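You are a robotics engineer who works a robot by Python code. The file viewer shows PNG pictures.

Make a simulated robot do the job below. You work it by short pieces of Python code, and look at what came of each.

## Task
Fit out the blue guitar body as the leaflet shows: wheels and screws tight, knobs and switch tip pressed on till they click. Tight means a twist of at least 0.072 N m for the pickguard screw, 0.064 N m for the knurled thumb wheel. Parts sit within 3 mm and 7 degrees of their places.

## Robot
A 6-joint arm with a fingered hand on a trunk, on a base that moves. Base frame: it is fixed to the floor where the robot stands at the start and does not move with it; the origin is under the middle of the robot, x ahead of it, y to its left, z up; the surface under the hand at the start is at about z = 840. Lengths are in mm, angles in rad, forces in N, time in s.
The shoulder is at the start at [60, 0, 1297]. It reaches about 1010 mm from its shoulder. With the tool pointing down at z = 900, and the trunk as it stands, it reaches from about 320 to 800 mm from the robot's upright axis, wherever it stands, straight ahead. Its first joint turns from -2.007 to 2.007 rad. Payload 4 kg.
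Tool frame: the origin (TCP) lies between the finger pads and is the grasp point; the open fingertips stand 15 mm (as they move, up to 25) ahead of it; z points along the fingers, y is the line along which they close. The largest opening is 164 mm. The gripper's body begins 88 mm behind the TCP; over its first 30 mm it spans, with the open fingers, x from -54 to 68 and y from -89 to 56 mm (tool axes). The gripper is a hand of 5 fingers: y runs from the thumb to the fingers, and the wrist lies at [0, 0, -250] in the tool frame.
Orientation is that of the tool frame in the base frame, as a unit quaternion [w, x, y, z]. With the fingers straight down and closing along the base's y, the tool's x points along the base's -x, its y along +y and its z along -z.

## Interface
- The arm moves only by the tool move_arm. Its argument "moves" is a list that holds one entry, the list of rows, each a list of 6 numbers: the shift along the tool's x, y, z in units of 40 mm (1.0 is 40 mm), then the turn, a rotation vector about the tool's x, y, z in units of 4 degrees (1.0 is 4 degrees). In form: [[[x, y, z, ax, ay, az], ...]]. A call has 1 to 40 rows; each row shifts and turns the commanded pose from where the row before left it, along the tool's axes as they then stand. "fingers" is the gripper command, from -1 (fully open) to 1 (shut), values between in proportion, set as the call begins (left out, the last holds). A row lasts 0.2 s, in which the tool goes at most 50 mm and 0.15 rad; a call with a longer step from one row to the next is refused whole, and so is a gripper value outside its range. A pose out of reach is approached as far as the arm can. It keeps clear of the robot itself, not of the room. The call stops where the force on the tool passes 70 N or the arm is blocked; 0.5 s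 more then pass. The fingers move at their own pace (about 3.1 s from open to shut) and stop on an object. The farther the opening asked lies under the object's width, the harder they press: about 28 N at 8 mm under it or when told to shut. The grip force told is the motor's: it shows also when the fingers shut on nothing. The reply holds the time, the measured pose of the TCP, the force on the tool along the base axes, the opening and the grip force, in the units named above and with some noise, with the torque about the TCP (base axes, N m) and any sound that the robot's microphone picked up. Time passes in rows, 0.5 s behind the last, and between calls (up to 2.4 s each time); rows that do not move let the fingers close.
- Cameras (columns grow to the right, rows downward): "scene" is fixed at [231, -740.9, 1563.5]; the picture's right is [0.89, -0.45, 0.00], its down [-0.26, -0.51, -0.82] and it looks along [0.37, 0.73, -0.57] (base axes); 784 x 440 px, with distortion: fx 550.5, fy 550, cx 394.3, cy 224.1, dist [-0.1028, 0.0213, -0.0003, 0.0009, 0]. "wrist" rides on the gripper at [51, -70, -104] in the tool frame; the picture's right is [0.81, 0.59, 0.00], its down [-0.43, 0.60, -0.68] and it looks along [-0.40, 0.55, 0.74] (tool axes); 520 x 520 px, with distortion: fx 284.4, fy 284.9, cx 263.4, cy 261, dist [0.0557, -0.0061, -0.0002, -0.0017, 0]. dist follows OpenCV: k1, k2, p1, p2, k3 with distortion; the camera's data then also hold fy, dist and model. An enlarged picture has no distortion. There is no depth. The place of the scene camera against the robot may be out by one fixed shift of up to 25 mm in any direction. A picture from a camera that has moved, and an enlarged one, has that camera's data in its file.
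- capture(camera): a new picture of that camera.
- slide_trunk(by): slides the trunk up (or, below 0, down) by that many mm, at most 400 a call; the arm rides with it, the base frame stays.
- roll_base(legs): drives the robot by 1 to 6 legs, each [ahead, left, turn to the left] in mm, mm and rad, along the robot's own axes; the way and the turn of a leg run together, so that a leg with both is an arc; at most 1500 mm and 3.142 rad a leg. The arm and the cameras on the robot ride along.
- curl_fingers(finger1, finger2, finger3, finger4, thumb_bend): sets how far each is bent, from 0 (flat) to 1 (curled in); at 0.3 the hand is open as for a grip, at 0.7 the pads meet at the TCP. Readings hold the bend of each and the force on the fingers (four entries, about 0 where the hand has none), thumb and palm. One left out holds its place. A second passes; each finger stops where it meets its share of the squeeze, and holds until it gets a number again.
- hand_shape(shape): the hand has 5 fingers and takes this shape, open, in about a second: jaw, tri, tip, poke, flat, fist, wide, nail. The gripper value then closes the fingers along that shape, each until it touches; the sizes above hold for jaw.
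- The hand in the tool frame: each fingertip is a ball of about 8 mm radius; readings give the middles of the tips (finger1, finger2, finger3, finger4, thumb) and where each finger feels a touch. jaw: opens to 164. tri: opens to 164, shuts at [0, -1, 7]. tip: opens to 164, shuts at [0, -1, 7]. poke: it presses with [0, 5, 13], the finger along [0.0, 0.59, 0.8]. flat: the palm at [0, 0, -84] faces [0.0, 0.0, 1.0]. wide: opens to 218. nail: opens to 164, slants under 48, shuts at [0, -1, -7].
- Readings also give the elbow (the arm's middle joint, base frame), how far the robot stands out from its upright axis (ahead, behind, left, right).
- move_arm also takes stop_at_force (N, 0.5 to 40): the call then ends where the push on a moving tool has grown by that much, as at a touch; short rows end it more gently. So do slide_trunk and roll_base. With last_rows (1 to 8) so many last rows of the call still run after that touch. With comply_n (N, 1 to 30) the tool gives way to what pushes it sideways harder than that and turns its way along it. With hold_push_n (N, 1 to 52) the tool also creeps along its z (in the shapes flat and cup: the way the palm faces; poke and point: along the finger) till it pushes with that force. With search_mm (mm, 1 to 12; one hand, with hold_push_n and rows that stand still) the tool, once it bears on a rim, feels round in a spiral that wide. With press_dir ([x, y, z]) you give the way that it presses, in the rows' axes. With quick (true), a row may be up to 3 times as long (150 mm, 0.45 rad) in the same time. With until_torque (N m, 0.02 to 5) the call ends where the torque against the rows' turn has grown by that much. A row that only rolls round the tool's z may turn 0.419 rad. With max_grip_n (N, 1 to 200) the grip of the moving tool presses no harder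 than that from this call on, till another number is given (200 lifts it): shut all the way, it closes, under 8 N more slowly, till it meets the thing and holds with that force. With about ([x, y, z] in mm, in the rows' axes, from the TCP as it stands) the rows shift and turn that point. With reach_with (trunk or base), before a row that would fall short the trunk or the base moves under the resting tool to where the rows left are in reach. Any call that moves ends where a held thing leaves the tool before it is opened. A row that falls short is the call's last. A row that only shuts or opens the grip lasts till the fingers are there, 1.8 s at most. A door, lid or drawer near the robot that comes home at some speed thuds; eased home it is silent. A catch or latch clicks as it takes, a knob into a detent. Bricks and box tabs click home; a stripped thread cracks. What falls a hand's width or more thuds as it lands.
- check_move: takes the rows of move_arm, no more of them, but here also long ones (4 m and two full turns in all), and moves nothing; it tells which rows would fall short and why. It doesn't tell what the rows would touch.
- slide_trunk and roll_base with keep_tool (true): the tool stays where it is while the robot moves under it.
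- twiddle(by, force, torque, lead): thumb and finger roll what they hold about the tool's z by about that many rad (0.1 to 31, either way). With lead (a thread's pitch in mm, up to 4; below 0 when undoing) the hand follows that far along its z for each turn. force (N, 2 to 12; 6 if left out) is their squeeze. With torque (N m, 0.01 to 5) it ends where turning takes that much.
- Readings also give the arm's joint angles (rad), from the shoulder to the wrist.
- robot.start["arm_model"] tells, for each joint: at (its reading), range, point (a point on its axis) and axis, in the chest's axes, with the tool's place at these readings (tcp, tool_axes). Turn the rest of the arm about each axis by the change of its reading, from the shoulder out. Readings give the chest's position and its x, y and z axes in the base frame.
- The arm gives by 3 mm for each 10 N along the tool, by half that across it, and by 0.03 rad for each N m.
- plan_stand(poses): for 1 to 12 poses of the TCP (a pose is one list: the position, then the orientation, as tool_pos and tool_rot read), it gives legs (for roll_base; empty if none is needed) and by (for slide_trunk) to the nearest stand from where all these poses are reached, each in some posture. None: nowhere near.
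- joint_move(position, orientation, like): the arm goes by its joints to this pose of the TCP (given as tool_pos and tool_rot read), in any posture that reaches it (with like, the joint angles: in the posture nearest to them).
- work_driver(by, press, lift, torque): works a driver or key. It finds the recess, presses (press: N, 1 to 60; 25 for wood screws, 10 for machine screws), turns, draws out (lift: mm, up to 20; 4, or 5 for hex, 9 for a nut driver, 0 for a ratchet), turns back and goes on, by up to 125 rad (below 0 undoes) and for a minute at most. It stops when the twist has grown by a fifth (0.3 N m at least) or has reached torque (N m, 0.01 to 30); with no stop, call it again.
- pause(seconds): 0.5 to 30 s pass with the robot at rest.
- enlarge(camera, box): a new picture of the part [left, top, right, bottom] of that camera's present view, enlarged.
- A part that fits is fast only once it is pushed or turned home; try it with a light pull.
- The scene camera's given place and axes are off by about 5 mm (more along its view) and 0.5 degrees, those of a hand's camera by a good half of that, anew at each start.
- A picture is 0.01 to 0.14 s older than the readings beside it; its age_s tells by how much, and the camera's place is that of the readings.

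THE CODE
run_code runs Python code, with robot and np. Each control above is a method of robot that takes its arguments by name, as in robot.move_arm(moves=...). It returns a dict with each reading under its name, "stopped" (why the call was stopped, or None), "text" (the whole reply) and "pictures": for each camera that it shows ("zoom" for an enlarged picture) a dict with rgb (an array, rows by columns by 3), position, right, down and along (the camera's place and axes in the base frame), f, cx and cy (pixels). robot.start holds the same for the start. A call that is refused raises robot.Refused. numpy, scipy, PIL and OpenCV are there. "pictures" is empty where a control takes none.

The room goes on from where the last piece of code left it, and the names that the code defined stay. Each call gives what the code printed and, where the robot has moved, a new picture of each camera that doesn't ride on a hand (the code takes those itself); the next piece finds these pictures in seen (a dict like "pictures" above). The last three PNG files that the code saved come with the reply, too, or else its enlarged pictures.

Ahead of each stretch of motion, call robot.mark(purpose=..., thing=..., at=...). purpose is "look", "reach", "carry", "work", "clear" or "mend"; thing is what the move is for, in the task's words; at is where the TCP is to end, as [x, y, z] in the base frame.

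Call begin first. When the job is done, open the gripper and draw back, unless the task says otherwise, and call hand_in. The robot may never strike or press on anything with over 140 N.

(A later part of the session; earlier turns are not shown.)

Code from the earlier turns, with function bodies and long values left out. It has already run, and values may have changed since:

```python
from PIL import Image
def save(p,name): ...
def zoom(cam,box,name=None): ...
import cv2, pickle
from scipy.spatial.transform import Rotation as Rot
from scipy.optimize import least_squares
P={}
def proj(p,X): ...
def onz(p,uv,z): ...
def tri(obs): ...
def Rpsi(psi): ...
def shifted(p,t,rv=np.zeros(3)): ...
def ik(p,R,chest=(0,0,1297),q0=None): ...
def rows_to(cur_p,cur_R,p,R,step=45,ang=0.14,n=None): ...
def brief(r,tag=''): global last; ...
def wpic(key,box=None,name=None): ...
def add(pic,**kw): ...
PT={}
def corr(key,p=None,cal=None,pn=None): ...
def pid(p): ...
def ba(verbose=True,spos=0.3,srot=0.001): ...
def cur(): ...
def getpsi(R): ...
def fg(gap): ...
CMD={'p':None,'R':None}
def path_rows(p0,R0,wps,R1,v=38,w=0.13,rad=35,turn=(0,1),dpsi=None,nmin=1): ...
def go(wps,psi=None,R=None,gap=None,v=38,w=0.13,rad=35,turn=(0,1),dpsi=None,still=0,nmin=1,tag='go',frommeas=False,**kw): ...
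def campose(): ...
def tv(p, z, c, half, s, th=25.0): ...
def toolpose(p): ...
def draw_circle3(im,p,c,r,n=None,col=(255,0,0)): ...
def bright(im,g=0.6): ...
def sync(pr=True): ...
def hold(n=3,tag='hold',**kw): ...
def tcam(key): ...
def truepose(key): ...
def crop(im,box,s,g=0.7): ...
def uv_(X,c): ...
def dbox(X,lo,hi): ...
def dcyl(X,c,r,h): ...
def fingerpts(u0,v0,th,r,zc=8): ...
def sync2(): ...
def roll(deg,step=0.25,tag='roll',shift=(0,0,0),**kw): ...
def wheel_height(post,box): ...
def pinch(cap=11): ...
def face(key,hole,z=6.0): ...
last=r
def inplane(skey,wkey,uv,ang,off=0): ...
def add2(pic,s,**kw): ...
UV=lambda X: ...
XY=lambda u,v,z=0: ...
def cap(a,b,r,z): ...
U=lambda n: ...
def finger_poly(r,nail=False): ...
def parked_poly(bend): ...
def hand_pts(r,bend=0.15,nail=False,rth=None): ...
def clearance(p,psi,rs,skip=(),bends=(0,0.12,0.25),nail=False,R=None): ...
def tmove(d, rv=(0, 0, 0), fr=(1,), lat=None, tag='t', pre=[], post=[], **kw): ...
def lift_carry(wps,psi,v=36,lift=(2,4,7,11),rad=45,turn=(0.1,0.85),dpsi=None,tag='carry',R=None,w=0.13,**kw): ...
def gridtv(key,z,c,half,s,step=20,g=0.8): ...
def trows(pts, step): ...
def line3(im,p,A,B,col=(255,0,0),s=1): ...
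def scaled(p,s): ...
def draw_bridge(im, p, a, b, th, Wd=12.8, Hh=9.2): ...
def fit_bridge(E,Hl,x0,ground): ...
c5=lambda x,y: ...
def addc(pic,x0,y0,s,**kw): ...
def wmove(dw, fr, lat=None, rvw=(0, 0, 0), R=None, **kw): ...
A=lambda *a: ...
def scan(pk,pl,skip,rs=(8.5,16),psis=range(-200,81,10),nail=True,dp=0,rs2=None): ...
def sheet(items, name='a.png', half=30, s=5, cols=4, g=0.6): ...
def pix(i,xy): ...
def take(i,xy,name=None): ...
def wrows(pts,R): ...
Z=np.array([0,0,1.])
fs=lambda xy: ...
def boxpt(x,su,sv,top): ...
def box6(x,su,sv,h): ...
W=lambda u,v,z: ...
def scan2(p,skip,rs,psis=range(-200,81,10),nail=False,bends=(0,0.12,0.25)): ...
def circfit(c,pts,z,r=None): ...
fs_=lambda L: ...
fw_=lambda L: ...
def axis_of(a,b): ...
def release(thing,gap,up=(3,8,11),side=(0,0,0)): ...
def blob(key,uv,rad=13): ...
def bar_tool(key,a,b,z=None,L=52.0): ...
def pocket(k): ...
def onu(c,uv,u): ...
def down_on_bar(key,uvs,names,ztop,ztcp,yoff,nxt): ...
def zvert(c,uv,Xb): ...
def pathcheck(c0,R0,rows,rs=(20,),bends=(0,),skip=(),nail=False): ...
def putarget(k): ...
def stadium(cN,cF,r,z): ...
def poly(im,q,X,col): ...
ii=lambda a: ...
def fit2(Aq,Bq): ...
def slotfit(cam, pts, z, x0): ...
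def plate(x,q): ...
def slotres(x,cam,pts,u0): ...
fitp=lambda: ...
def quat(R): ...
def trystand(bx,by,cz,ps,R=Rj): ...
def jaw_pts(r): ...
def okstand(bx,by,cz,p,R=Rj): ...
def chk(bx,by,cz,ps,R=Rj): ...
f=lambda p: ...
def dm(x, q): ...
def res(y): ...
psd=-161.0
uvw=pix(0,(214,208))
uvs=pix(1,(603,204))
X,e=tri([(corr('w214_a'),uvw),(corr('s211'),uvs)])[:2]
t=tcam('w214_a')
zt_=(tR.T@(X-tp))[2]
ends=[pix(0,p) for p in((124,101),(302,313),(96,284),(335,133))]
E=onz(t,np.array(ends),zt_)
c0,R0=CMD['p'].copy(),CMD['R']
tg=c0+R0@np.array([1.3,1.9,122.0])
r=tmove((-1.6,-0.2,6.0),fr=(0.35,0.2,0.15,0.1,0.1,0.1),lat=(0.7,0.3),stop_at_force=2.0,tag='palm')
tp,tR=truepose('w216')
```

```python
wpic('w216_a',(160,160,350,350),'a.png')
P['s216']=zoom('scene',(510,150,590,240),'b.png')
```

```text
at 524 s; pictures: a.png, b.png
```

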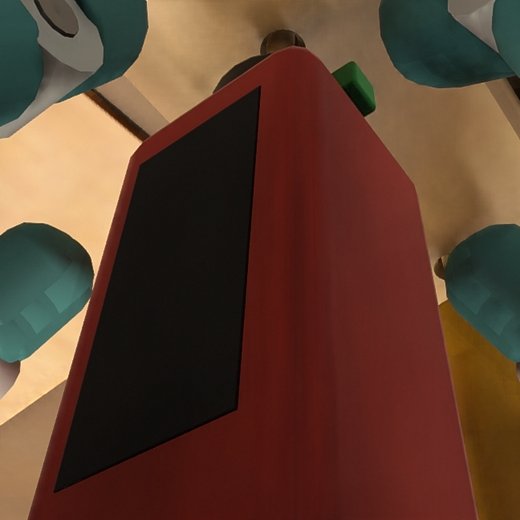

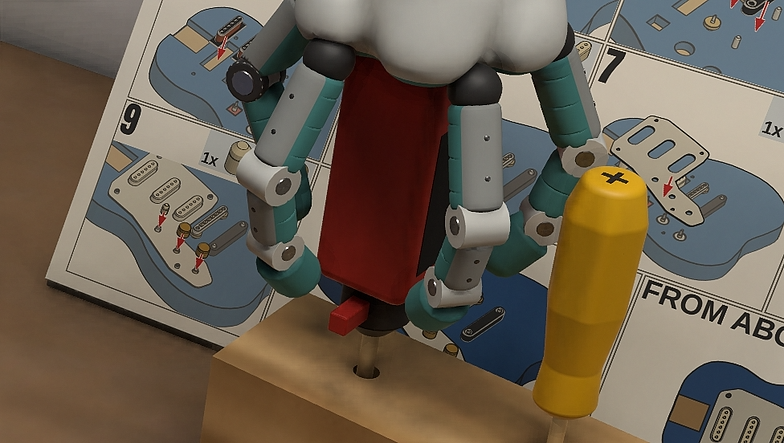

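```python
def subcorner(key,pts,w=5):
    g=cv2.cvtColor(P[key]['rgb'],cv2.COLOR_RGB2GRAY).astype(np.float32);g=P[key]['rgb'][:,:,0].astype(np.float32)
    c=np.array(pts,np.float32).reshape(-1,1,2);cv2.cornerSubPix(g,c,(w,w),(-1,-1),(3,40,0.01));return c.reshape(-1,2).astype(float)
pa=subcorner('w214_a',[(231,65),(141,135),(223,168),(112,251)]);pb=subcorner('w216_a',[(261,85),(141,164),(238,408),(54,493)]);print(pa,pb)
def dpt(x,q): return x[:3]+Rot.from_rotvec(np.radians(x[3:6])).apply(np.array(q,float))   # origin: top cross, tool frame
def padq(g): a,hb,z0,z1=g;return [(hb,-a,z1),(-hb,-a,z1),(hb,-a,z0),(-hb,-a,z0)]
ta,tb=tcam('w214_a'),tcam('w216_a')
def res(y):
    xa,xb,g=y[:6],y[6:12],y[12:16]
    o=[(proj(ta,dpt(xa,q))-u) for q,u in zip(padq(g),pa)]+[(proj(tb,dpt(xb,q))-u) for q,u in zip(padq(g),pb)]+[proj(ta,dpt(xa,(0,0,0)))-uvw]
    return np.r_[np.concatenate(o),(xa[2]-42.26)/0.3,(g[0]-20.3)/0.5,(g[1]-12.57)/0.3,(g[2]-30.7)/0.5,(g[3]-93.8)/0.5,(xa[3:6]-xb[3:6])/0.1]
s=least_squares(res,[1,1.6,42,0,0,0,0,0,-86,0,0,0,20,12.6,30.7,93.8]);print(s.x,np.abs(s.fun).max());DG=s.x[12:16];XD=s.x[6:12]
```

```text
[[231.06  63.77]
 [138.41 130.98]
 [223.18 168.67]
 [110.17 253.37]] [[260.32  84.76]
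 [139.47 164.48]
 [236.88 408.87]
 [ 52.94 492.65]]
[  1.17   1.75  42.22   0.08   0.58   0.17   0.56   0.29 -86.04   0.     0.59   0.15  20.76  12.97  30.25  93.87] 2.7733810062351267
at 524 s; pictures: none, as the robot has not moved
```

```python
r=tmove((0.5,0.3,3.0),fr=(0.3,0.25,0.25,0.2),lat=(1,),stop_at_force=2.0,tag='palm')
robot.mark(purpose='reach',thing='electric driver',at=[float(a) for a in cur()[0]])
r=hold(1,gap=0,max_grip_n=200,tag='grip');print(r['fingertips'],r['bend'])
wpic('w217',name='b.png');wpic('w217_a',(160,160,350,350),'a.png')
P['s217']=zoom('scene',(510,150,590,240),'c.png')
```

```text
palm t 524.5 pos [905.8, -46.9, 978.7] psi -161.0 zaxis [-0.002, -0.0, -1.0] F [0.5, 0.6, 0.6] T [0.01, -0.02, -0.01] gap 72.4 grip 0.1 ff [0.1, 0.1, 0.1, 0.0, 0.1, 1.3] stopped None
    > joints allow a turn about the tool's z of: [1.571, -4.189]
grip t 526.4 pos [906.7, -47.2, 976.9] psi -161.0 zaxis [-0.002, -0.002, -1.0] F [0.7, -1.2, 1.1] T [-0.06, -0.11, 0.01] gap 44.3 grip 28.4 ff [13.6, 11.0, 12.1, 12.3, 13.0, 5.0] stopped None
    > mean force: [0.41, -0.2, 1.24]
    > touch: [[22.0, -7.6, 5.0], [17.8, 19.7, 6.3], [-17.2, 21.7, 6.1], [-20.1, -7.5, 4.9], [0.4, -22.2, 5.1]]
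    > joints allow a turn about the tool's z of: [1.571, -4.189]
[[27.4, -8.7, 5.9], [18.2, 25.8, 6.3], [-18.5, 26.1, 6.5], [-24.4, -7.7, 4.7], [-0.2, -27.4, 4.7]] [0.6, 0.59, 0.59, 0.61, 0.6]
at 526 s; pictures: scene, b.png, a.png, c.png
```

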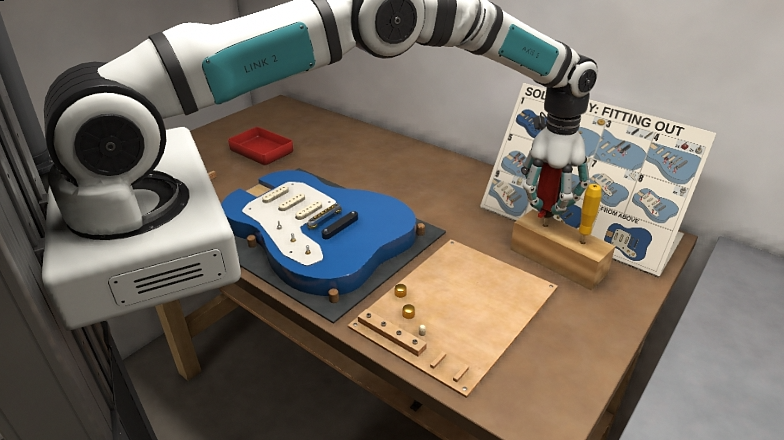

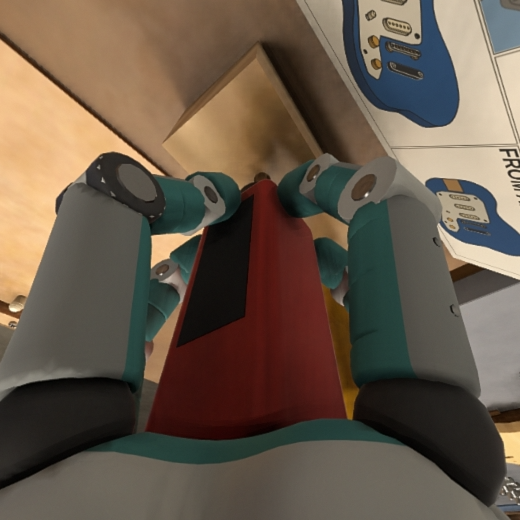

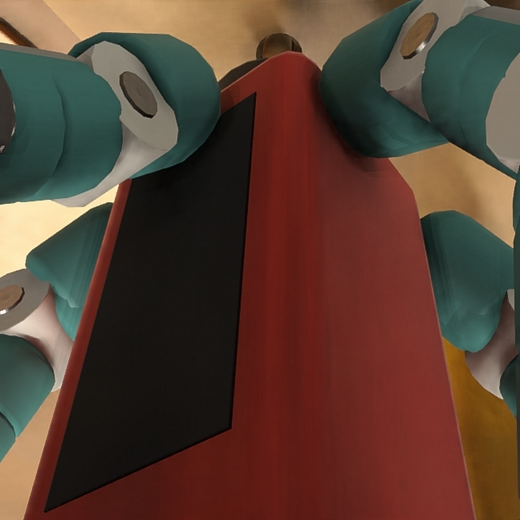

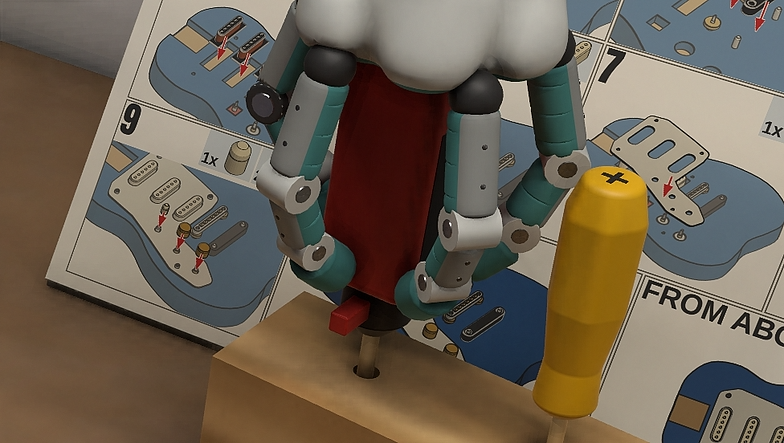

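```python
GRIPD=(cur()[0].copy(),cur()[1].copy(),truepose('w217'))
for n in('sc1','sc2','sc3','sc4'): print(n,U(n))
tg=np.r_[PT['sc4'][:2],1016.]
robot.mark(purpose='carry',thing='electric driver',at=[float(a) for a in tg])
r=lift_carry([1092,np.r_[tg[:2]+np.array([40,5]),1045],tg],psd,v=36,rad=38,turn=(0.3,0.8),tag='to screw')
print(r['fingertips'])
wpic('w218',name='a.png')
P['s218']=zoom('scene',(375,260,475,380),'b.png')
wpic('w218_a',(225,125,305,205),'c.png')
```

```text
sc1 [-279.44  420.11  862.7 ]
sc2 [-313.49  419.76  862.57]
sc3 [-347.53  419.84  862.73]
sc4 [-381.26  419.95  862.69]
to screw t 530.7 pos [539.9, -169.3, 1016.9] psi -161.0 zaxis [0.0, 0.0, -1.0] F [-0.8, -0.2, -3.5] T [-0.03, 0.02, 0.0] gap 44.1 grip 27.7 ff [25.8, 20.5, 20.5, 23.7, 29.9, 5.7] stopped None
    > touch: [[21.9, -8.2, 4.0], [17.4, 20.3, 5.8], [-16.2, 20.0, 5.3], [-19.6, -8.0, 5.3], [-0.2, -21.6, 5.0]]
    > joints allow a turn about the tool's z of: [1.92, -4.014]
    err [-2.12 -2.19  0.9 ] [0.61, 0.6, 0.6, 0.62, 0.6]
[[26.0, -8.1, 4.7], [17.1, 24.5, 6.3], [-17.0, 24.2, 5.8], [-24.4, -7.7, 4.7], [-0.2, -27.4, 4.7]]
at 531 s; pictures: scene, a.png, b.png, c.png
```

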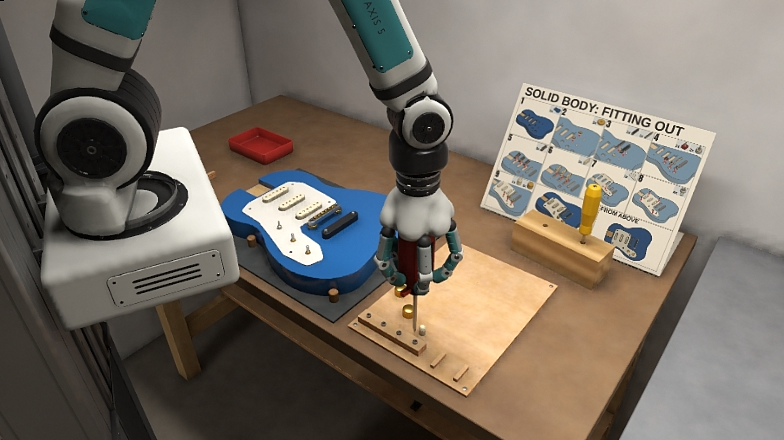

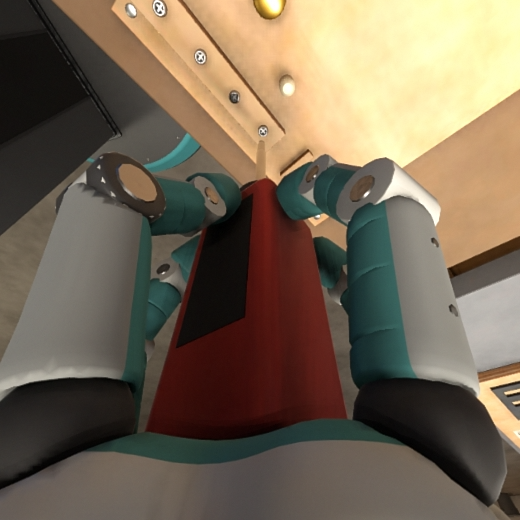

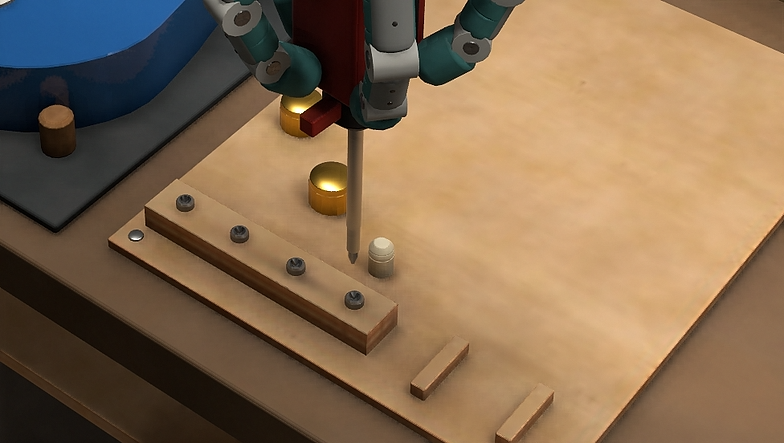

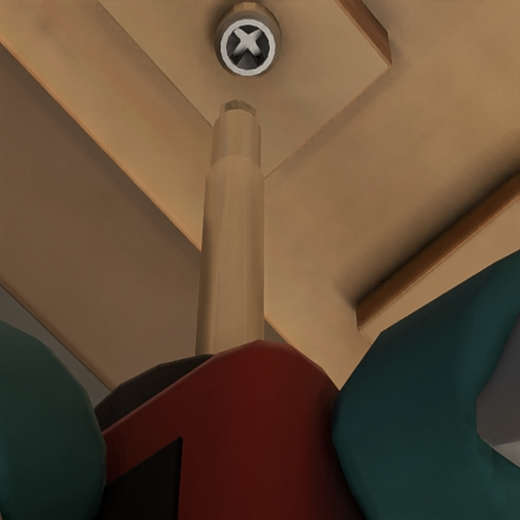

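```python
wpic('w218_b',(240,118,284,162),'a.png')
print(proj(corr('s201'),PT['sc4']))
P['s218_b']=zoom('scene',(385,315,445,350),'b.png')
print(P['s218_b']['f'])
```

```text
[414.81 340.75]
6867.6
at 531 s; pictures: a.png, b.png
```

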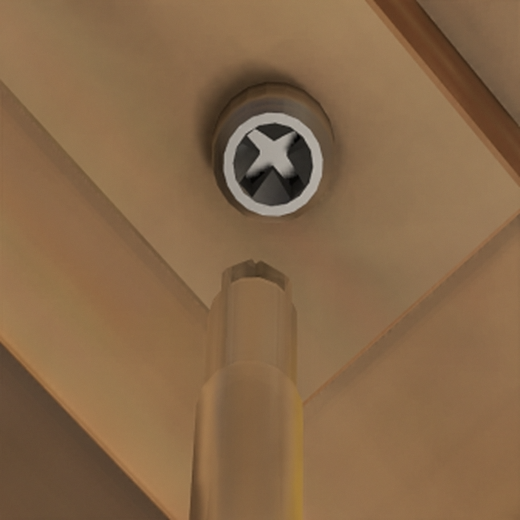

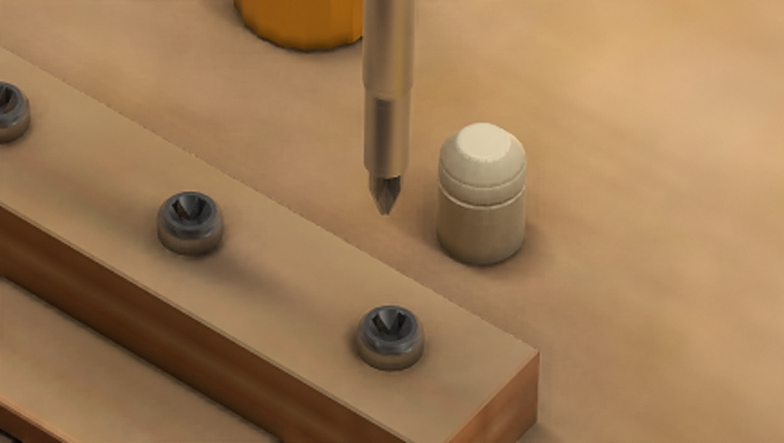

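```python
def nearpt(c,C,r):
    d=np.array(c['position'])-C;d[2]=0;return C+r*d/np.linalg.norm(d)
cw,cs=corr('w218_b'),corr('s218_b')
def res(y):
    T=y[:3];h1,h2=y[3:5]
    return np.r_[proj(cs,T)-(385,214),proj(cs,nearpt(cs,T+h1*Z,3.0))-(386,177),proj(cs,nearpt(cs,T+h2*Z,3.5))-(388,98),proj(cw,nearpt(cw,T+h1*Z,3.0))-(252,277),proj(cw,nearpt(cw,T+h2*Z,3.5))-(250,362)]
s=least_squares(res,np.r_[PT['sc4']+[0,0,20],8,22]);TIP=s.x[:3];print(UV(TIP),s.x[3:],s.fun)
S,e=tri([(cw,np.array((273,164.))),(cs,np.array((392,322.)))])[:2];print('screw',UV(S),e,U('sc4'))
tp,tR=truepose('w218_b');TT=tR.T@(TIP-tp);print('tip in tool',TT,'tcp',UV(tp),'screw-tip uv',UV(S-TIP),'tool',tR.T@(S-TIP))
```

```text
[-382.03  419.49  884.23] [ 9.77 25.02] [ 9.66  0.22  9.49  0.6   9.34 -2.1  -6.97  0.19 -7.26 -2.27]
screw [-382.47  420.35  863.7 ] [0.89 0.89] [-381.26  419.95  862.69]
tip in tool [  1.3   -1.04 131.42] tcp [-382.64  417.9  1015.66] screw-tip uv [ -0.44   0.86 -20.53] tool [ 0.86  0.3  20.53]
at 531 s; pictures: none, as the robot has not moved
```

```python
d=S-TIP+5*Z
robot.mark(purpose='reach',thing='pickguard screw',at=[float(a) for a in cur()[0]+d])
r=wmove(d,fr=(0.35,0.4,0.25),lat=(0.5,0.5),tag='hover')
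def tiptool_px(key): # where the neck's lower ring shows in a wrist picture
    t=tcam(key);C=TT-np.array([0,0,s_h1]);dd=np.array(t['position'])-C;dd[2]=0;return proj(t,C+3*dd/np.linalg.norm(dd))
s_h1=s.x[3];s_h2=s.x[4]
wpic('w219_b',(240,118,284,162),'a.png')
P['s219_b']=zoom('scene',(385,315,445,350),'b.png')
print(tiptool_px('w219_b'),UV(truepose('w219_b')[0]))
```

```text
hover t 532.3 pos [542.2, -169.9, 1001.0] psi -160.9 zaxis [-0.002, -0.0, -1.0] F [-0.4, 0.2, -3.9] T [0.02, -0.02, -0.02] gap 44.1 grip 27.7 ff [26.6, 20.2, 21.3, 24.6, 30.3, 5.4] stopped None
    > touch: [[22.2, -7.6, 5.1], [16.9, 20.5, 6.3], [-17.0, 20.9, 6.5], [-19.5, -8.1, 5.0], [-0.2, -22.3, 4.2]]
    > joints allow a turn about the tool's z of: [1.92, -4.014]
[244.97 277.09] [-381.03  419.05  997.94]
at 532 s; pictures: scene, a.png, b.png
```

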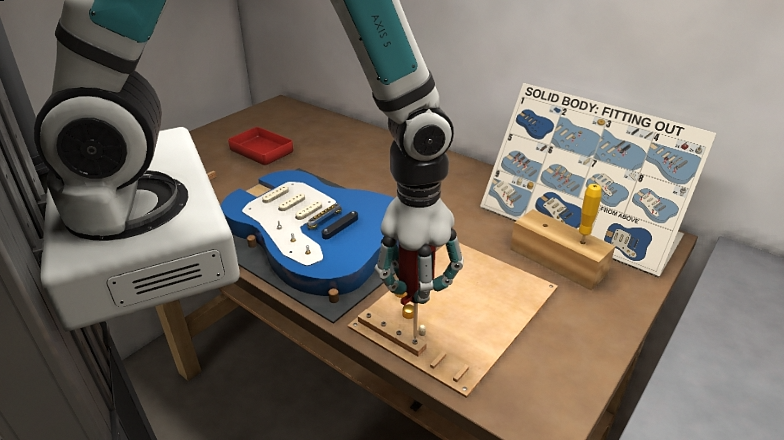

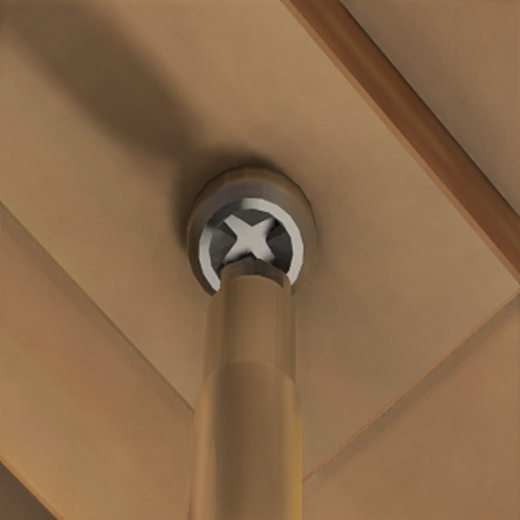

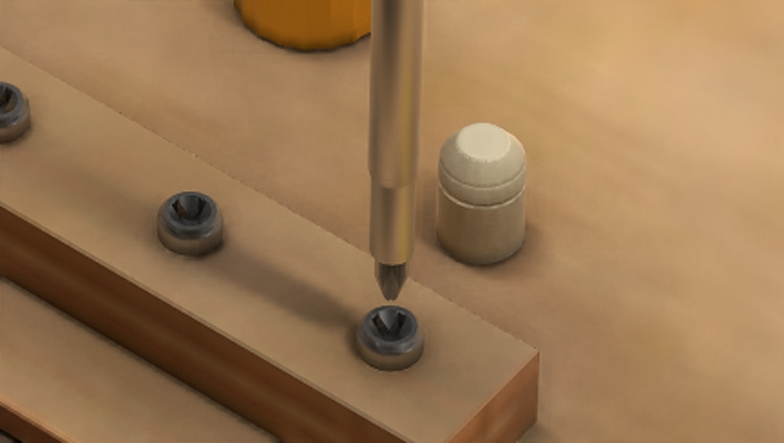

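```python
HOV4=cur()
robot.mark(purpose='work',thing='pickguard screw',at=[float(a) for a in cur()[0]+[0,0,12]])
try:
    r=brief(robot.work_driver(by=1.0,press=6,lift=20),'pick');CMD['p']=None
except robot.Refused as e: print('refused',e)
wpic('w220_b',(240,118,284,162),'a.png')
P['s220_b']=zoom('scene',(385,315,445,350),'b.png')
```

```text
pick t 633.7 pos [547.2, -169.0, 1031.0] psi 132.9 zaxis [-0.017, 0.025, -1.0] F [0.7, -0.4, -3.0] T [-0.01, 0.01, -0.03] gap 44.1 grip 28.0 ff [23.5, 19.3, 19.2, 23.0, 27.9, 7.0] stopped nothing hangs on the bit
    > mean force: [0.25, 0.19, -3.33]
    > touch: [[22.0, -5.9, 5.5], [9.7, 20.0, 4.5], [-10.1, 19.9, 4.0], [-19.6, -5.5, 5.1], [-0.5, -21.3, 5.7]]
    > turned: 0.0
    > stopped: nothing hangs on the bit
at 634 s; pictures: scene, a.png, b.png
```

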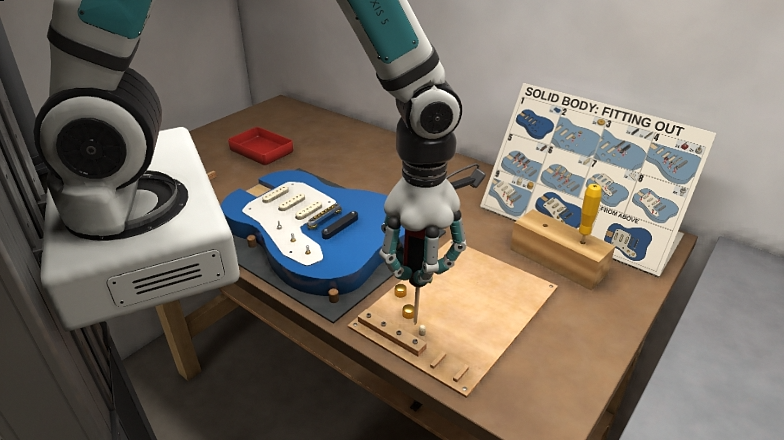

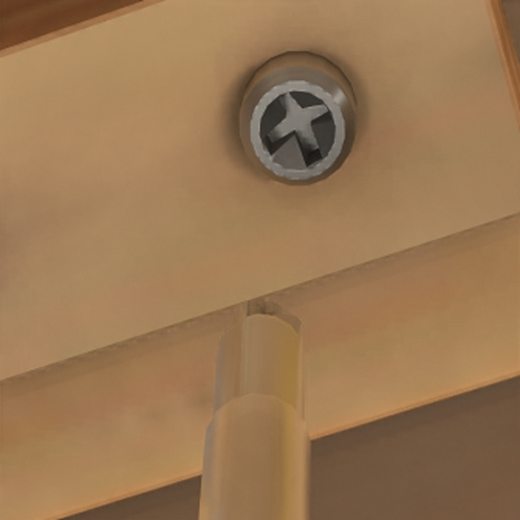

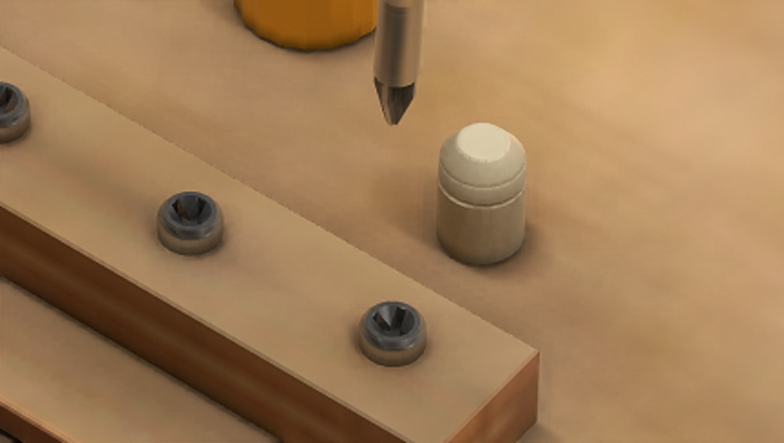

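```python
print(last['text'])
ims=[crop(P[k]['rgb'],b,6,0.6) for k,b in(('s218_b',(350,150,420,225)),('s219_b',(355,240,425,315)),('s220_b',(360,60,430,135)))]
Image.fromarray(np.hstack(ims)).save('a.png')
wpic('w220',name='b.png');wpic('w220_a',(160,160,350,350))
ims=[crop(P[k]['rgb'],b,4,0.6) for k,b in(('w218_b',(200,240,305,345)),('w220_b',(210,275,315,380)),('w220_b',(245,70,350,175)))]
Image.fromarray(np.hstack(ims)).save('c.png')
```

```text
t: 633.7
tool_pos: [547.2, -169.0, 1031.0]
tool_rot: [-0.008, 0.917, -0.4, -0.013]
wrist_force: [0.7, -0.4, -3.0]
mean force: [0.25, 0.19, -3.33]
wrist_torque: [-0.01, 0.01, -0.03]
finger_gap: 44.1
finger_force: 28.0
shape: jaw
bend: [0.61, 0.62, 0.62, 0.62, 0.6]
finger forces: [23.5, 19.3, 19.2, 23.0, 27.9, 7.0]
fingertips: [[27.8, -5.5, 4.6], [9.8, 23.9, 3.6], [-10.2, 23.9, 4.3], [-25.2, -6.1, 5.4], [-0.2, -27.4, 4.7]]
touch: [[22.0, -5.9, 5.5], [9.7, 20.0, 4.5], [-10.1, 19.9, 4.0], [-19.6, -5.5, 5.1], [-0.5, -21.3, 5.7]]
joint angles: [0.208, 0.342, 0.0, 2.316, 0.042, 0.504, 2.15]
elbow: [334.0, -130.0, 1621.3]
trunk travel left (down, up): [-831.0, 159.0]
robot x, y, heading: [118.0, -97.7, 0.005]
stands out: [545.0, 331.0, 308.0, 308.0]
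chest position: [121.4, -97.0, 1302.5]
chest axes: [[1.0, 0.0019, -0.0012], [-0.0019, 1.0, -0.0005], [0.0012, 0.0006, 1.0]]
turned: 0.0
stopped: nothing hangs on the bit
at 634 s; pictures: a.png, b.png, c.png
```

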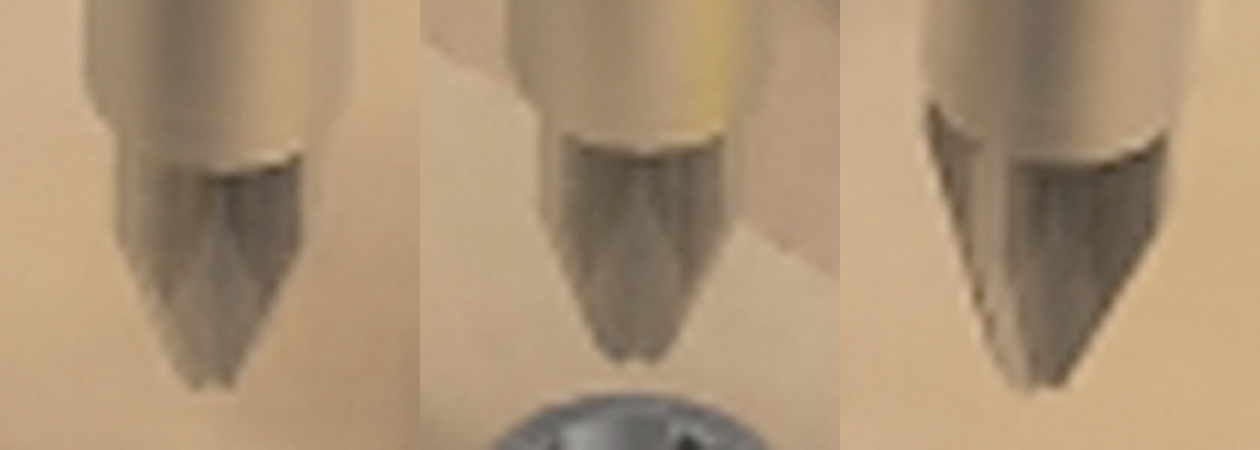

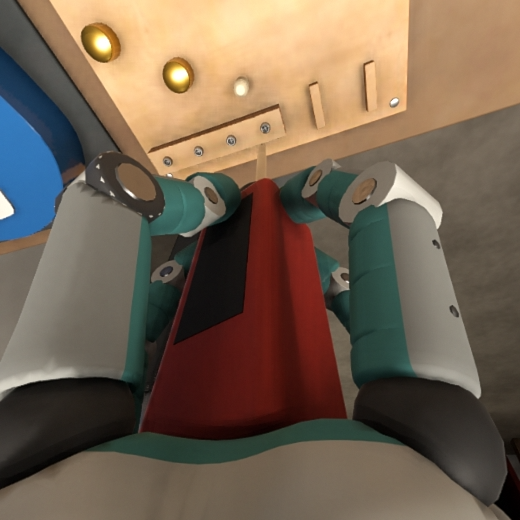

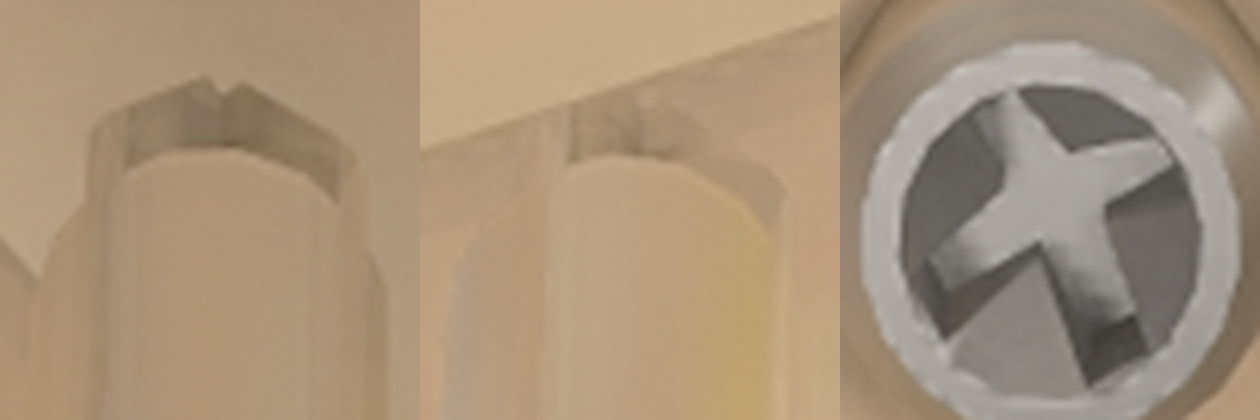

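```python
save(P['w220_a'],'a.png')
P['s220_c']=zoom('scene',(385,255,445,345),'b.png')
cw,cs=corr('w220_b'),corr('s220_b')
def tipfit(kw,ks,s_apex,s_ring,w_ring,w_sh,s_scr,w_scr,ax=Z):
    cw,cs=corr(kw),corr(ks)
    def res(y):
        T,S,sh=y[:3],y[3:6],y[6:9];c2=shifted(cw,sh,np.zeros(3))
        o=[proj(cs,T)-s_apex,proj(cs,nearpt(cs,T+s_h1*ax,3.0))-s_ring,proj(c2,nearpt(c2,T+s_h1*ax,3.0))-w_ring,proj(c2,nearpt(c2,T+s_h2*ax,3.5))-w_sh,proj(cs,S)-s_scr,proj(c2,S)-w_scr]
        return np.r_[np.concatenate(o),sh/1.0,(S[2]-863.2)/0.2]
    s=least_squares(res,np.r_[PT['sc4']+[0,0,20],PT['sc4'],0,0,0]);tp,tR=truepose(kw);tp=tp+s.x[6:9]
    print('tip',UV(s.x[:3]),'screw',UV(s.x[3:6]),'tip in tool',tR.T@(s.x[:3]-tp),'res',np.abs(s.fun).max(),'shift',s.x[6:9]);return s.x[:3],s.x[3:6],tR.T@(s.x[:3]-tp)
tipfit('w218_b','s218_b',(385,214),(386,177),(252,277),(250,362),(392,322),(273,164))
tipfit('w219_b','s219_b',(390,300),(392,264),(252,277),(250,362),(392,322),(252,245))
TIP,S,TT=tipfit('w220_b','s220_b',(393,124),(396,87),(260,313),(258,393),(393,317),(298,130))
```

```text
tip [-380.78  419.07  883.87] screw [-381.58  420.13  863.23] tip in tool [  1.7   -0.79 131.17] res 1.3764752387825185 shift [-1.38  1.06 -0.62]
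tip [-381.4   420.02  867.45] screw [-381.33  420.09  863.15] tip in tool [  1.84  -0.99 130.57] res 1.361605952343723 shift [-0.47 -1.21  0.08]
tip [-379.84  421.93  897.38] screw [-381.06  421.    863.16] tip in tool [  0.91   1.62 132.73] res 3.6148241065093316 shift [0.28 0.31 1.33]
at 634 s; pictures: a.png, b.png
```

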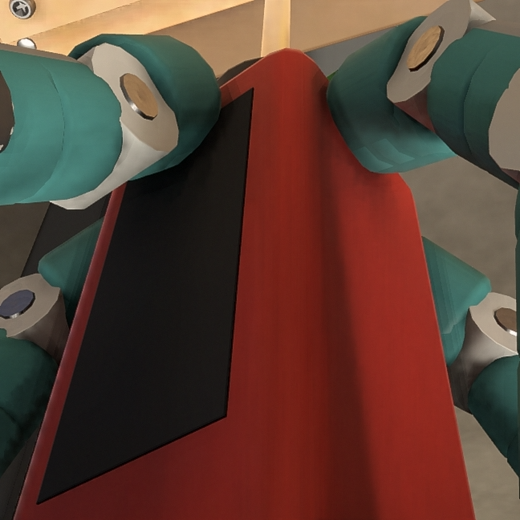

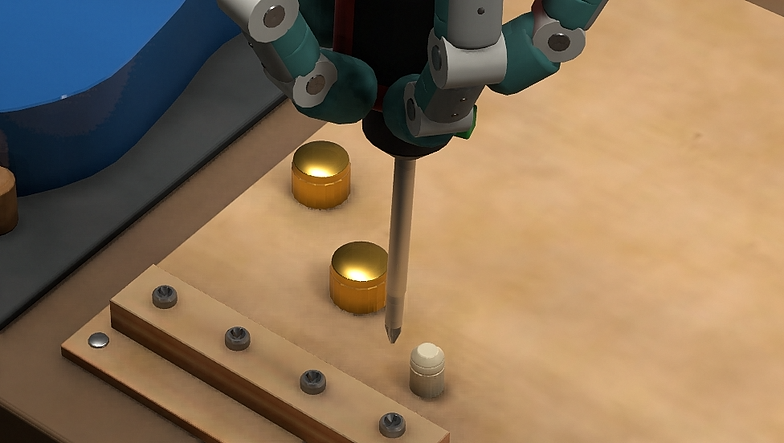

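```python
def dpose(ka,pads,kb,ring,sh,x0=None):
    ta,tb=tcam(ka),tcam(kb);Q=padq(DG);Q=[Q[0],Q[2],Q[3]]
    def near(x,h,r):
        C=dpt(x,(0,0,DL-h));dd=np.array(tb['position'])-C;dd[2]=0;return C+r*dd/np.linalg.norm(dd)
    def res(x): return np.concatenate([proj(ta,dpt(x,q))-u for q,u in zip(Q,pads)]+[(proj(tb,near(x,s_h1,3.0))-ring)/2,(proj(tb,near(x,s_h2,3.5))-sh)/2])
    s=least_squares(res,[0,0,-88,0,0,0]);x=s.x;ax=Rot.from_rotvec(np.radians(x[3:])).apply([0,0,1.])
    print('top',x[:3],'rot',x[3:],'tip',dpt(x,(0,0,DL)),'res',np.abs(s.fun).max());return dpt(x,(0,0,DL)),ax
DL=219.0
p17=subcorner('w217_a',[(255,92),(232,428),(46,512)]);p20=subcorner('w220_a',[(253,88),(227,416),(38,503)]);print(p17,p20)
T1,ax1=dpose('w217_a',p17,'w218_b',(252,277),(250,362))
T2,ax2=dpose('w220_a',p20,'w220_b',(260,313),(258,393))
tp,tR=truepose('w220_b');print('driver axis, uv',np.degrees(UV(tR@ax2)),'tool z',np.degrees(UV(tR[:,2])),np.degrees(UV(cur()[1][:,2])))
tp1,tR1=truepose('w219_b');print('before',np.degrees(UV(tR1@ax1)))
```

```text
[[255.76  90.96]
 [230.83 428.21]
 [ 43.54 512.44]] [[253.34  86.56]
 [226.21 416.22]
 [ 35.84 504.57]]
top [  0.59  -0.14 -88.6 ] rot [0.24 0.37 0.13] tip [  2.01  -1.04 130.4 ] res 1.1962065809091769
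top [  1.96  -2.71 -89.3 ] rot [-1.   -0.21 -0.16] tip [  1.17   1.1  129.67] res 0.5200962047607902
driver axis, uv [  1.54  -1.44 -57.26] tool z [  1.65  -0.43 -57.27] [  1.72  -0.3  -57.27]
before [  0.08   0.38 -57.29]
at 634 s; pictures: none, as the robot has not moved
```

```python
def tipmove(dtip,Rn,TT,fr=(0.3,0.4,0.3),lat=None,**kw):
    c0,R0=sync2();tgt=c0+R0@TT+dtip-Rn@TT;rv=Rot.from_matrix(Rn@R0.T).as_rotvec()
    lat=list(fr) if lat is None else list(lat)+[0]*(len(fr)-len(lat))
    rows=[];p,R=c0,R0;a=b=0
    for f_,l in zip(fr,lat):
        a+=f_;b+=l;R2=Rot.from_rotvec(rv*b).as_matrix()@R0
        p2=c0+R0@TT+np.r_[dtip[:2]*b,dtip[2]*a]-R2@TT
        rows.append([float(x) for x in np.r_[R.T@(p2-p)/40,np.degrees(Rot.from_matrix(R.T@R2).as_rotvec())/4]]);p,R=p2,R2
    tag=kw.pop('tag','tip');CMD['p']=None
    return brief(robot.move_arm(moves=[rows+kw.pop('post',[])],**kw),tag)
def upright(R,ax):
    a=R@ax;k=np.cross(a,-Z);return Rot.from_rotvec(k/np.linalg.norm(k)*np.arcsin(np.linalg.norm(k))).as_matrix()@R
TT=np.array([1.1,1.3,130.5]);AX=ax2
c0,R0=sync2();Rn=upright(R0,AX);d=S+6*Z-TIP
robot.mark(purpose='mend',thing='pickguard screw',at=[float(a) for a in S+6*Z-Rn@TT])
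r=tipmove(d,Rn,TT,fr=(0.15,0.3,0.3,0.17,0.08),lat=(0.35,0.4,0.25),tag='hover')
wpic('w221_b',(240,118,284,162),'a.png')
P['s221_b']=zoom('scene',(385,315,445,350),'b.png')
print(np.degrees(UV(cur()[1]@AX)))
```

```text
hover t 635.0 pos [541.4, -169.6, 1003.9] psi 133.0 zaxis [0.016, 0.013, -1.0] F [-0.5, 0.9, -3.0] T [-0.01, 0.0, 0.0] gap 44.2 grip 27.7 ff [23.3, 19.8, 19.5, 23.1, 28.2, 6.8] stopped None
    > touch: [[22.5, -5.8, 5.1], [10.5, 19.6, 4.3], [-10.0, 19.9, 3.7], [-20.8, -6.1, 5.3], [0.0, -22.5, 5.1]]
    > joints allow a turn about the tool's z of: [0.873, -5.061]
[  0.14   0.14 -57.3 ]
at 635 s; pictures: scene, a.png, b.png
```

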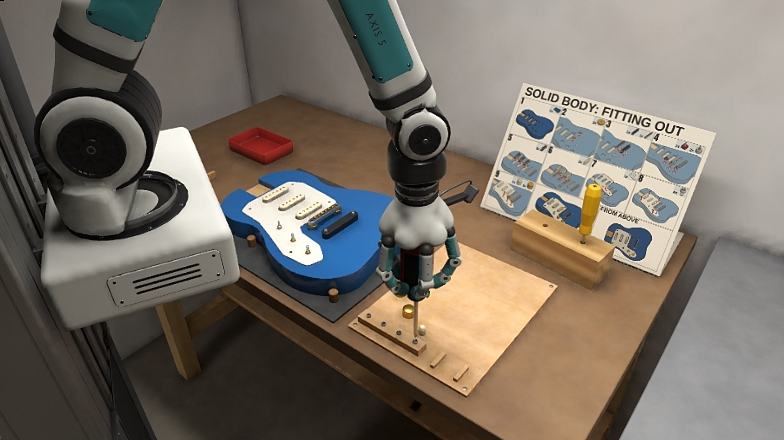

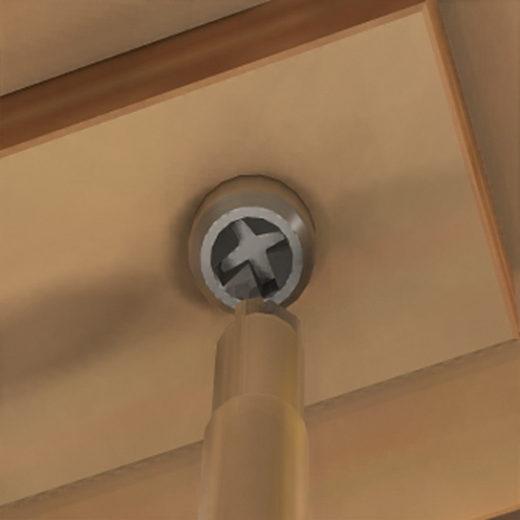

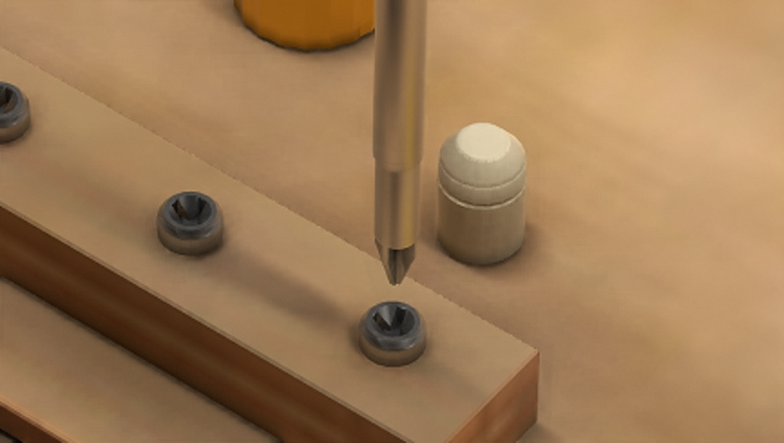

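```python
TIP,S,TT_=tipfit('w221_b','s221_b',(395,284),(398,249),(260,313),(258,393),(393,317),(252,261))
print(UV(S-TIP))
```

```text
tip [-381.9   420.22  870.54] screw [-381.26  420.95  863.22] tip in tool [  0.71   1.65 131.56] res 1.6799554456960664 shift [ 0.96 -0.42 -0.47]
[ 0.64  0.73 -7.32]
at 635 s; pictures: none, as the robot has not moved
```

```python
d=S-TIP;d[2]=-13.5
robot.mark(purpose='mend',thing='pickguard screw',at=[float(a) for a in cur()[0]+d])
r=wmove(d,fr=np.array([2.5,2.5,1.5,1.2,1.2,1,1,1,0.8,0.8])/13.5,lat=(0.6,0.4),stop_at_force=3.5,tag='seat')
wpic('w222_b',(240,118,284,162),'a.png')
P['s222_b']=zoom('scene',(385,315,445,350),'b.png')
```

```text
seat t 637.8 pos [541.5, -167.1, 993.1] psi 133.0 zaxis [0.017, 0.01, -1.0] F [0.7, -0.6, -3.0] T [-0.01, 0.0, -0.02] gap 44.2 grip 28.6 ff [23.4, 19.8, 19.7, 23.0, 28.3, 6.8] stopped stopped in row 10: the force on the tool changed by as much as was asked; the commanded pose now lies on the row's line, as far along as the tool got
    > touch: [[22.6, -6.0, 4.9], [9.2, 20.1, 4.4], [-9.9, 19.8, 3.9], [-19.7, -6.3, 4.6], [-0.3, -21.7, 5.0]]
    > joints allow a turn about the tool's z of: [0.873, -5.061]
    > stopped in row 10: the force on the tool changed by as much as was asked; the commanded pose now lies on the row's line, as far along as the tool got
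at 638 s; pictures: scene, a.png, b.png
```

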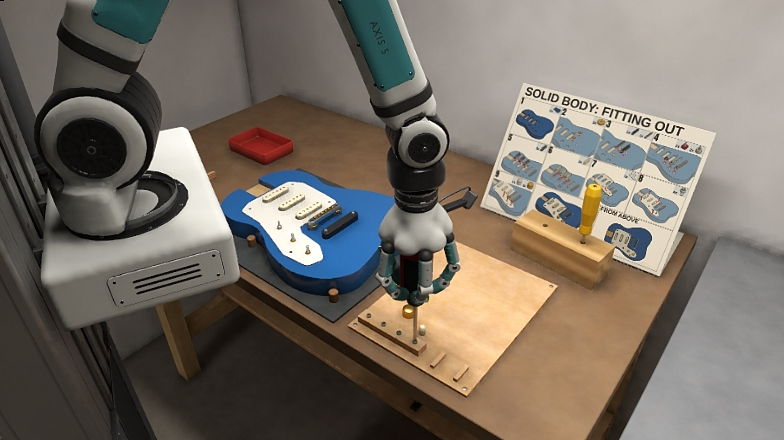

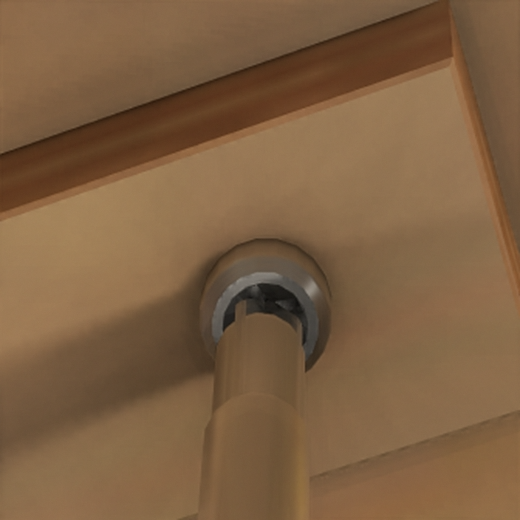

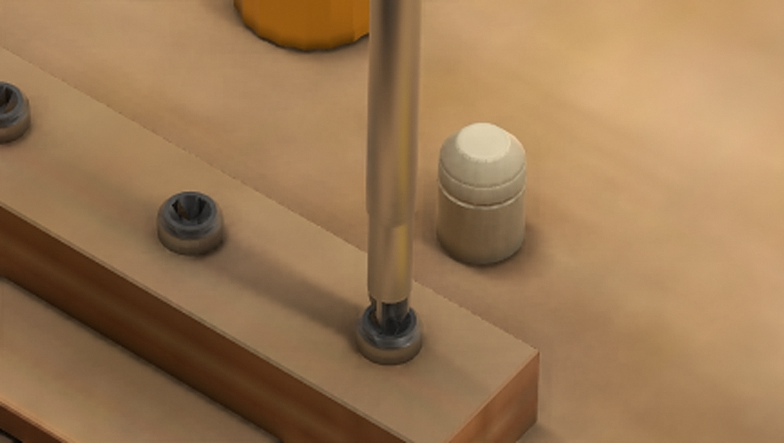

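```python
robot.mark(purpose='carry',thing='pickguard screw',at=[float(a) for a in cur()[0]+[0,0,9]])
r=wmove([0,0,9],fr=np.array([0.8,1.2,1.5,2,2,1.5])/9,tag='lift')
wpic('w223_b',(240,118,284,162),'a.png')
P['s223_b']=zoom('scene',(385,315,445,350),'b.png')
```

```text
lift t 639.1 pos [541.8, -169.0, 1000.5] psi 133.0 zaxis [0.018, 0.012, -1.0] F [-0.1, -0.2, -2.9] T [0.03, 0.0, 0.01] gap 44.2 grip 28.2 ff [23.2, 19.8, 19.7, 23.1, 28.4, 6.7] stopped None
    > touch: [[22.0, -6.0, 5.3], [10.5, 19.9, 3.9], [-9.8, 19.5, 4.0], [-19.7, -5.9, 5.0], [0.1, -22.6, 4.5]]
    > joints allow a turn about the tool's z of: [0.873, -5.061]
at 639 s; pictures: scene, a.png, b.png
```

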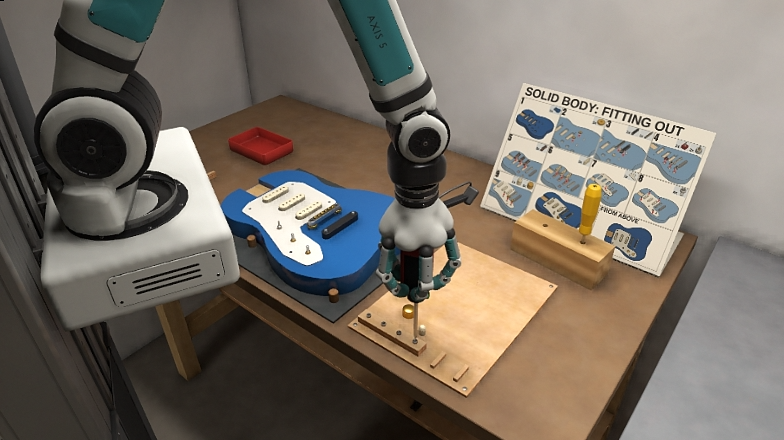

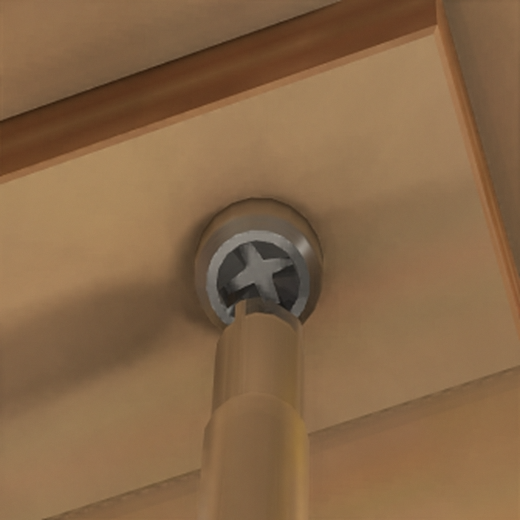

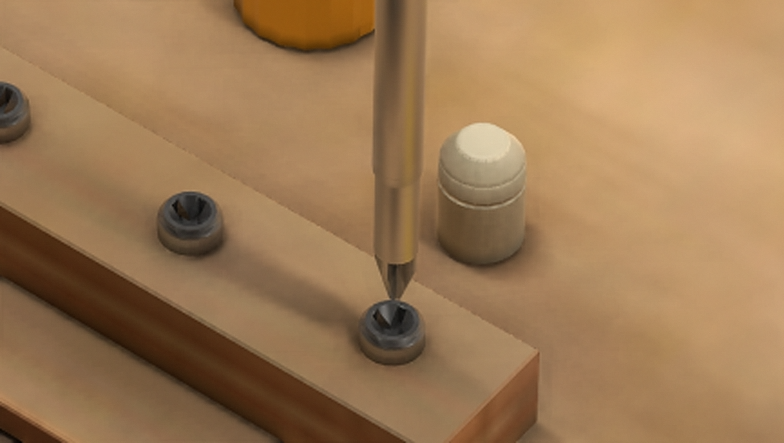

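```python
TT=np.array([0.9,1.5,131.2])
Rn=upright(Rpsi(-161.0),AX);HD=XY(-425.0,801.8,909.1)
tg=HD+12*Z-Rn@TT
robot.mark(purpose='carry',thing='electric driver',at=[float(a) for a in tg-[0,0,72]])
c0,R0=sync2()
r=go([c0+[0,0,25],np.r_[(c0[:2]*0.45+tg[:2]*0.55),1066],np.r_[tg[:2]-np.array([30,10]),1064],tg],R=Rn,dpsi=66,v=36,rad=40,turn=(0.08,0.85),tag='to block')
wpic('w224_b',(240,118,284,162),'a.png')
P['s224_b']=zoom('scene',(517,205,577,240),'b.png')
```

```text
to block t 642.9 pos [907.1, -45.5, 1053.0] psi -161.1 zaxis [-0.009, 0.015, -1.0] F [-0.1, 0.6, -3.4] T [0.01, 0.0, 0.0] gap 43.8 grip 28.4 ff [23.9, 19.6, 19.6, 23.0, 29.1, 6.0] stopped None
    > touch: [[21.6, -6.3, 5.2], [10.0, 18.3, 3.8], [-10.1, 19.5, 3.4], [-20.3, -6.4, 4.6], [0.1, -22.1, 4.9]]
    > joints allow a turn about the tool's z of: [1.571, -4.189]
    err [1.77 0.43 0.7 ]
at 643 s; pictures: scene, a.png, b.png
```

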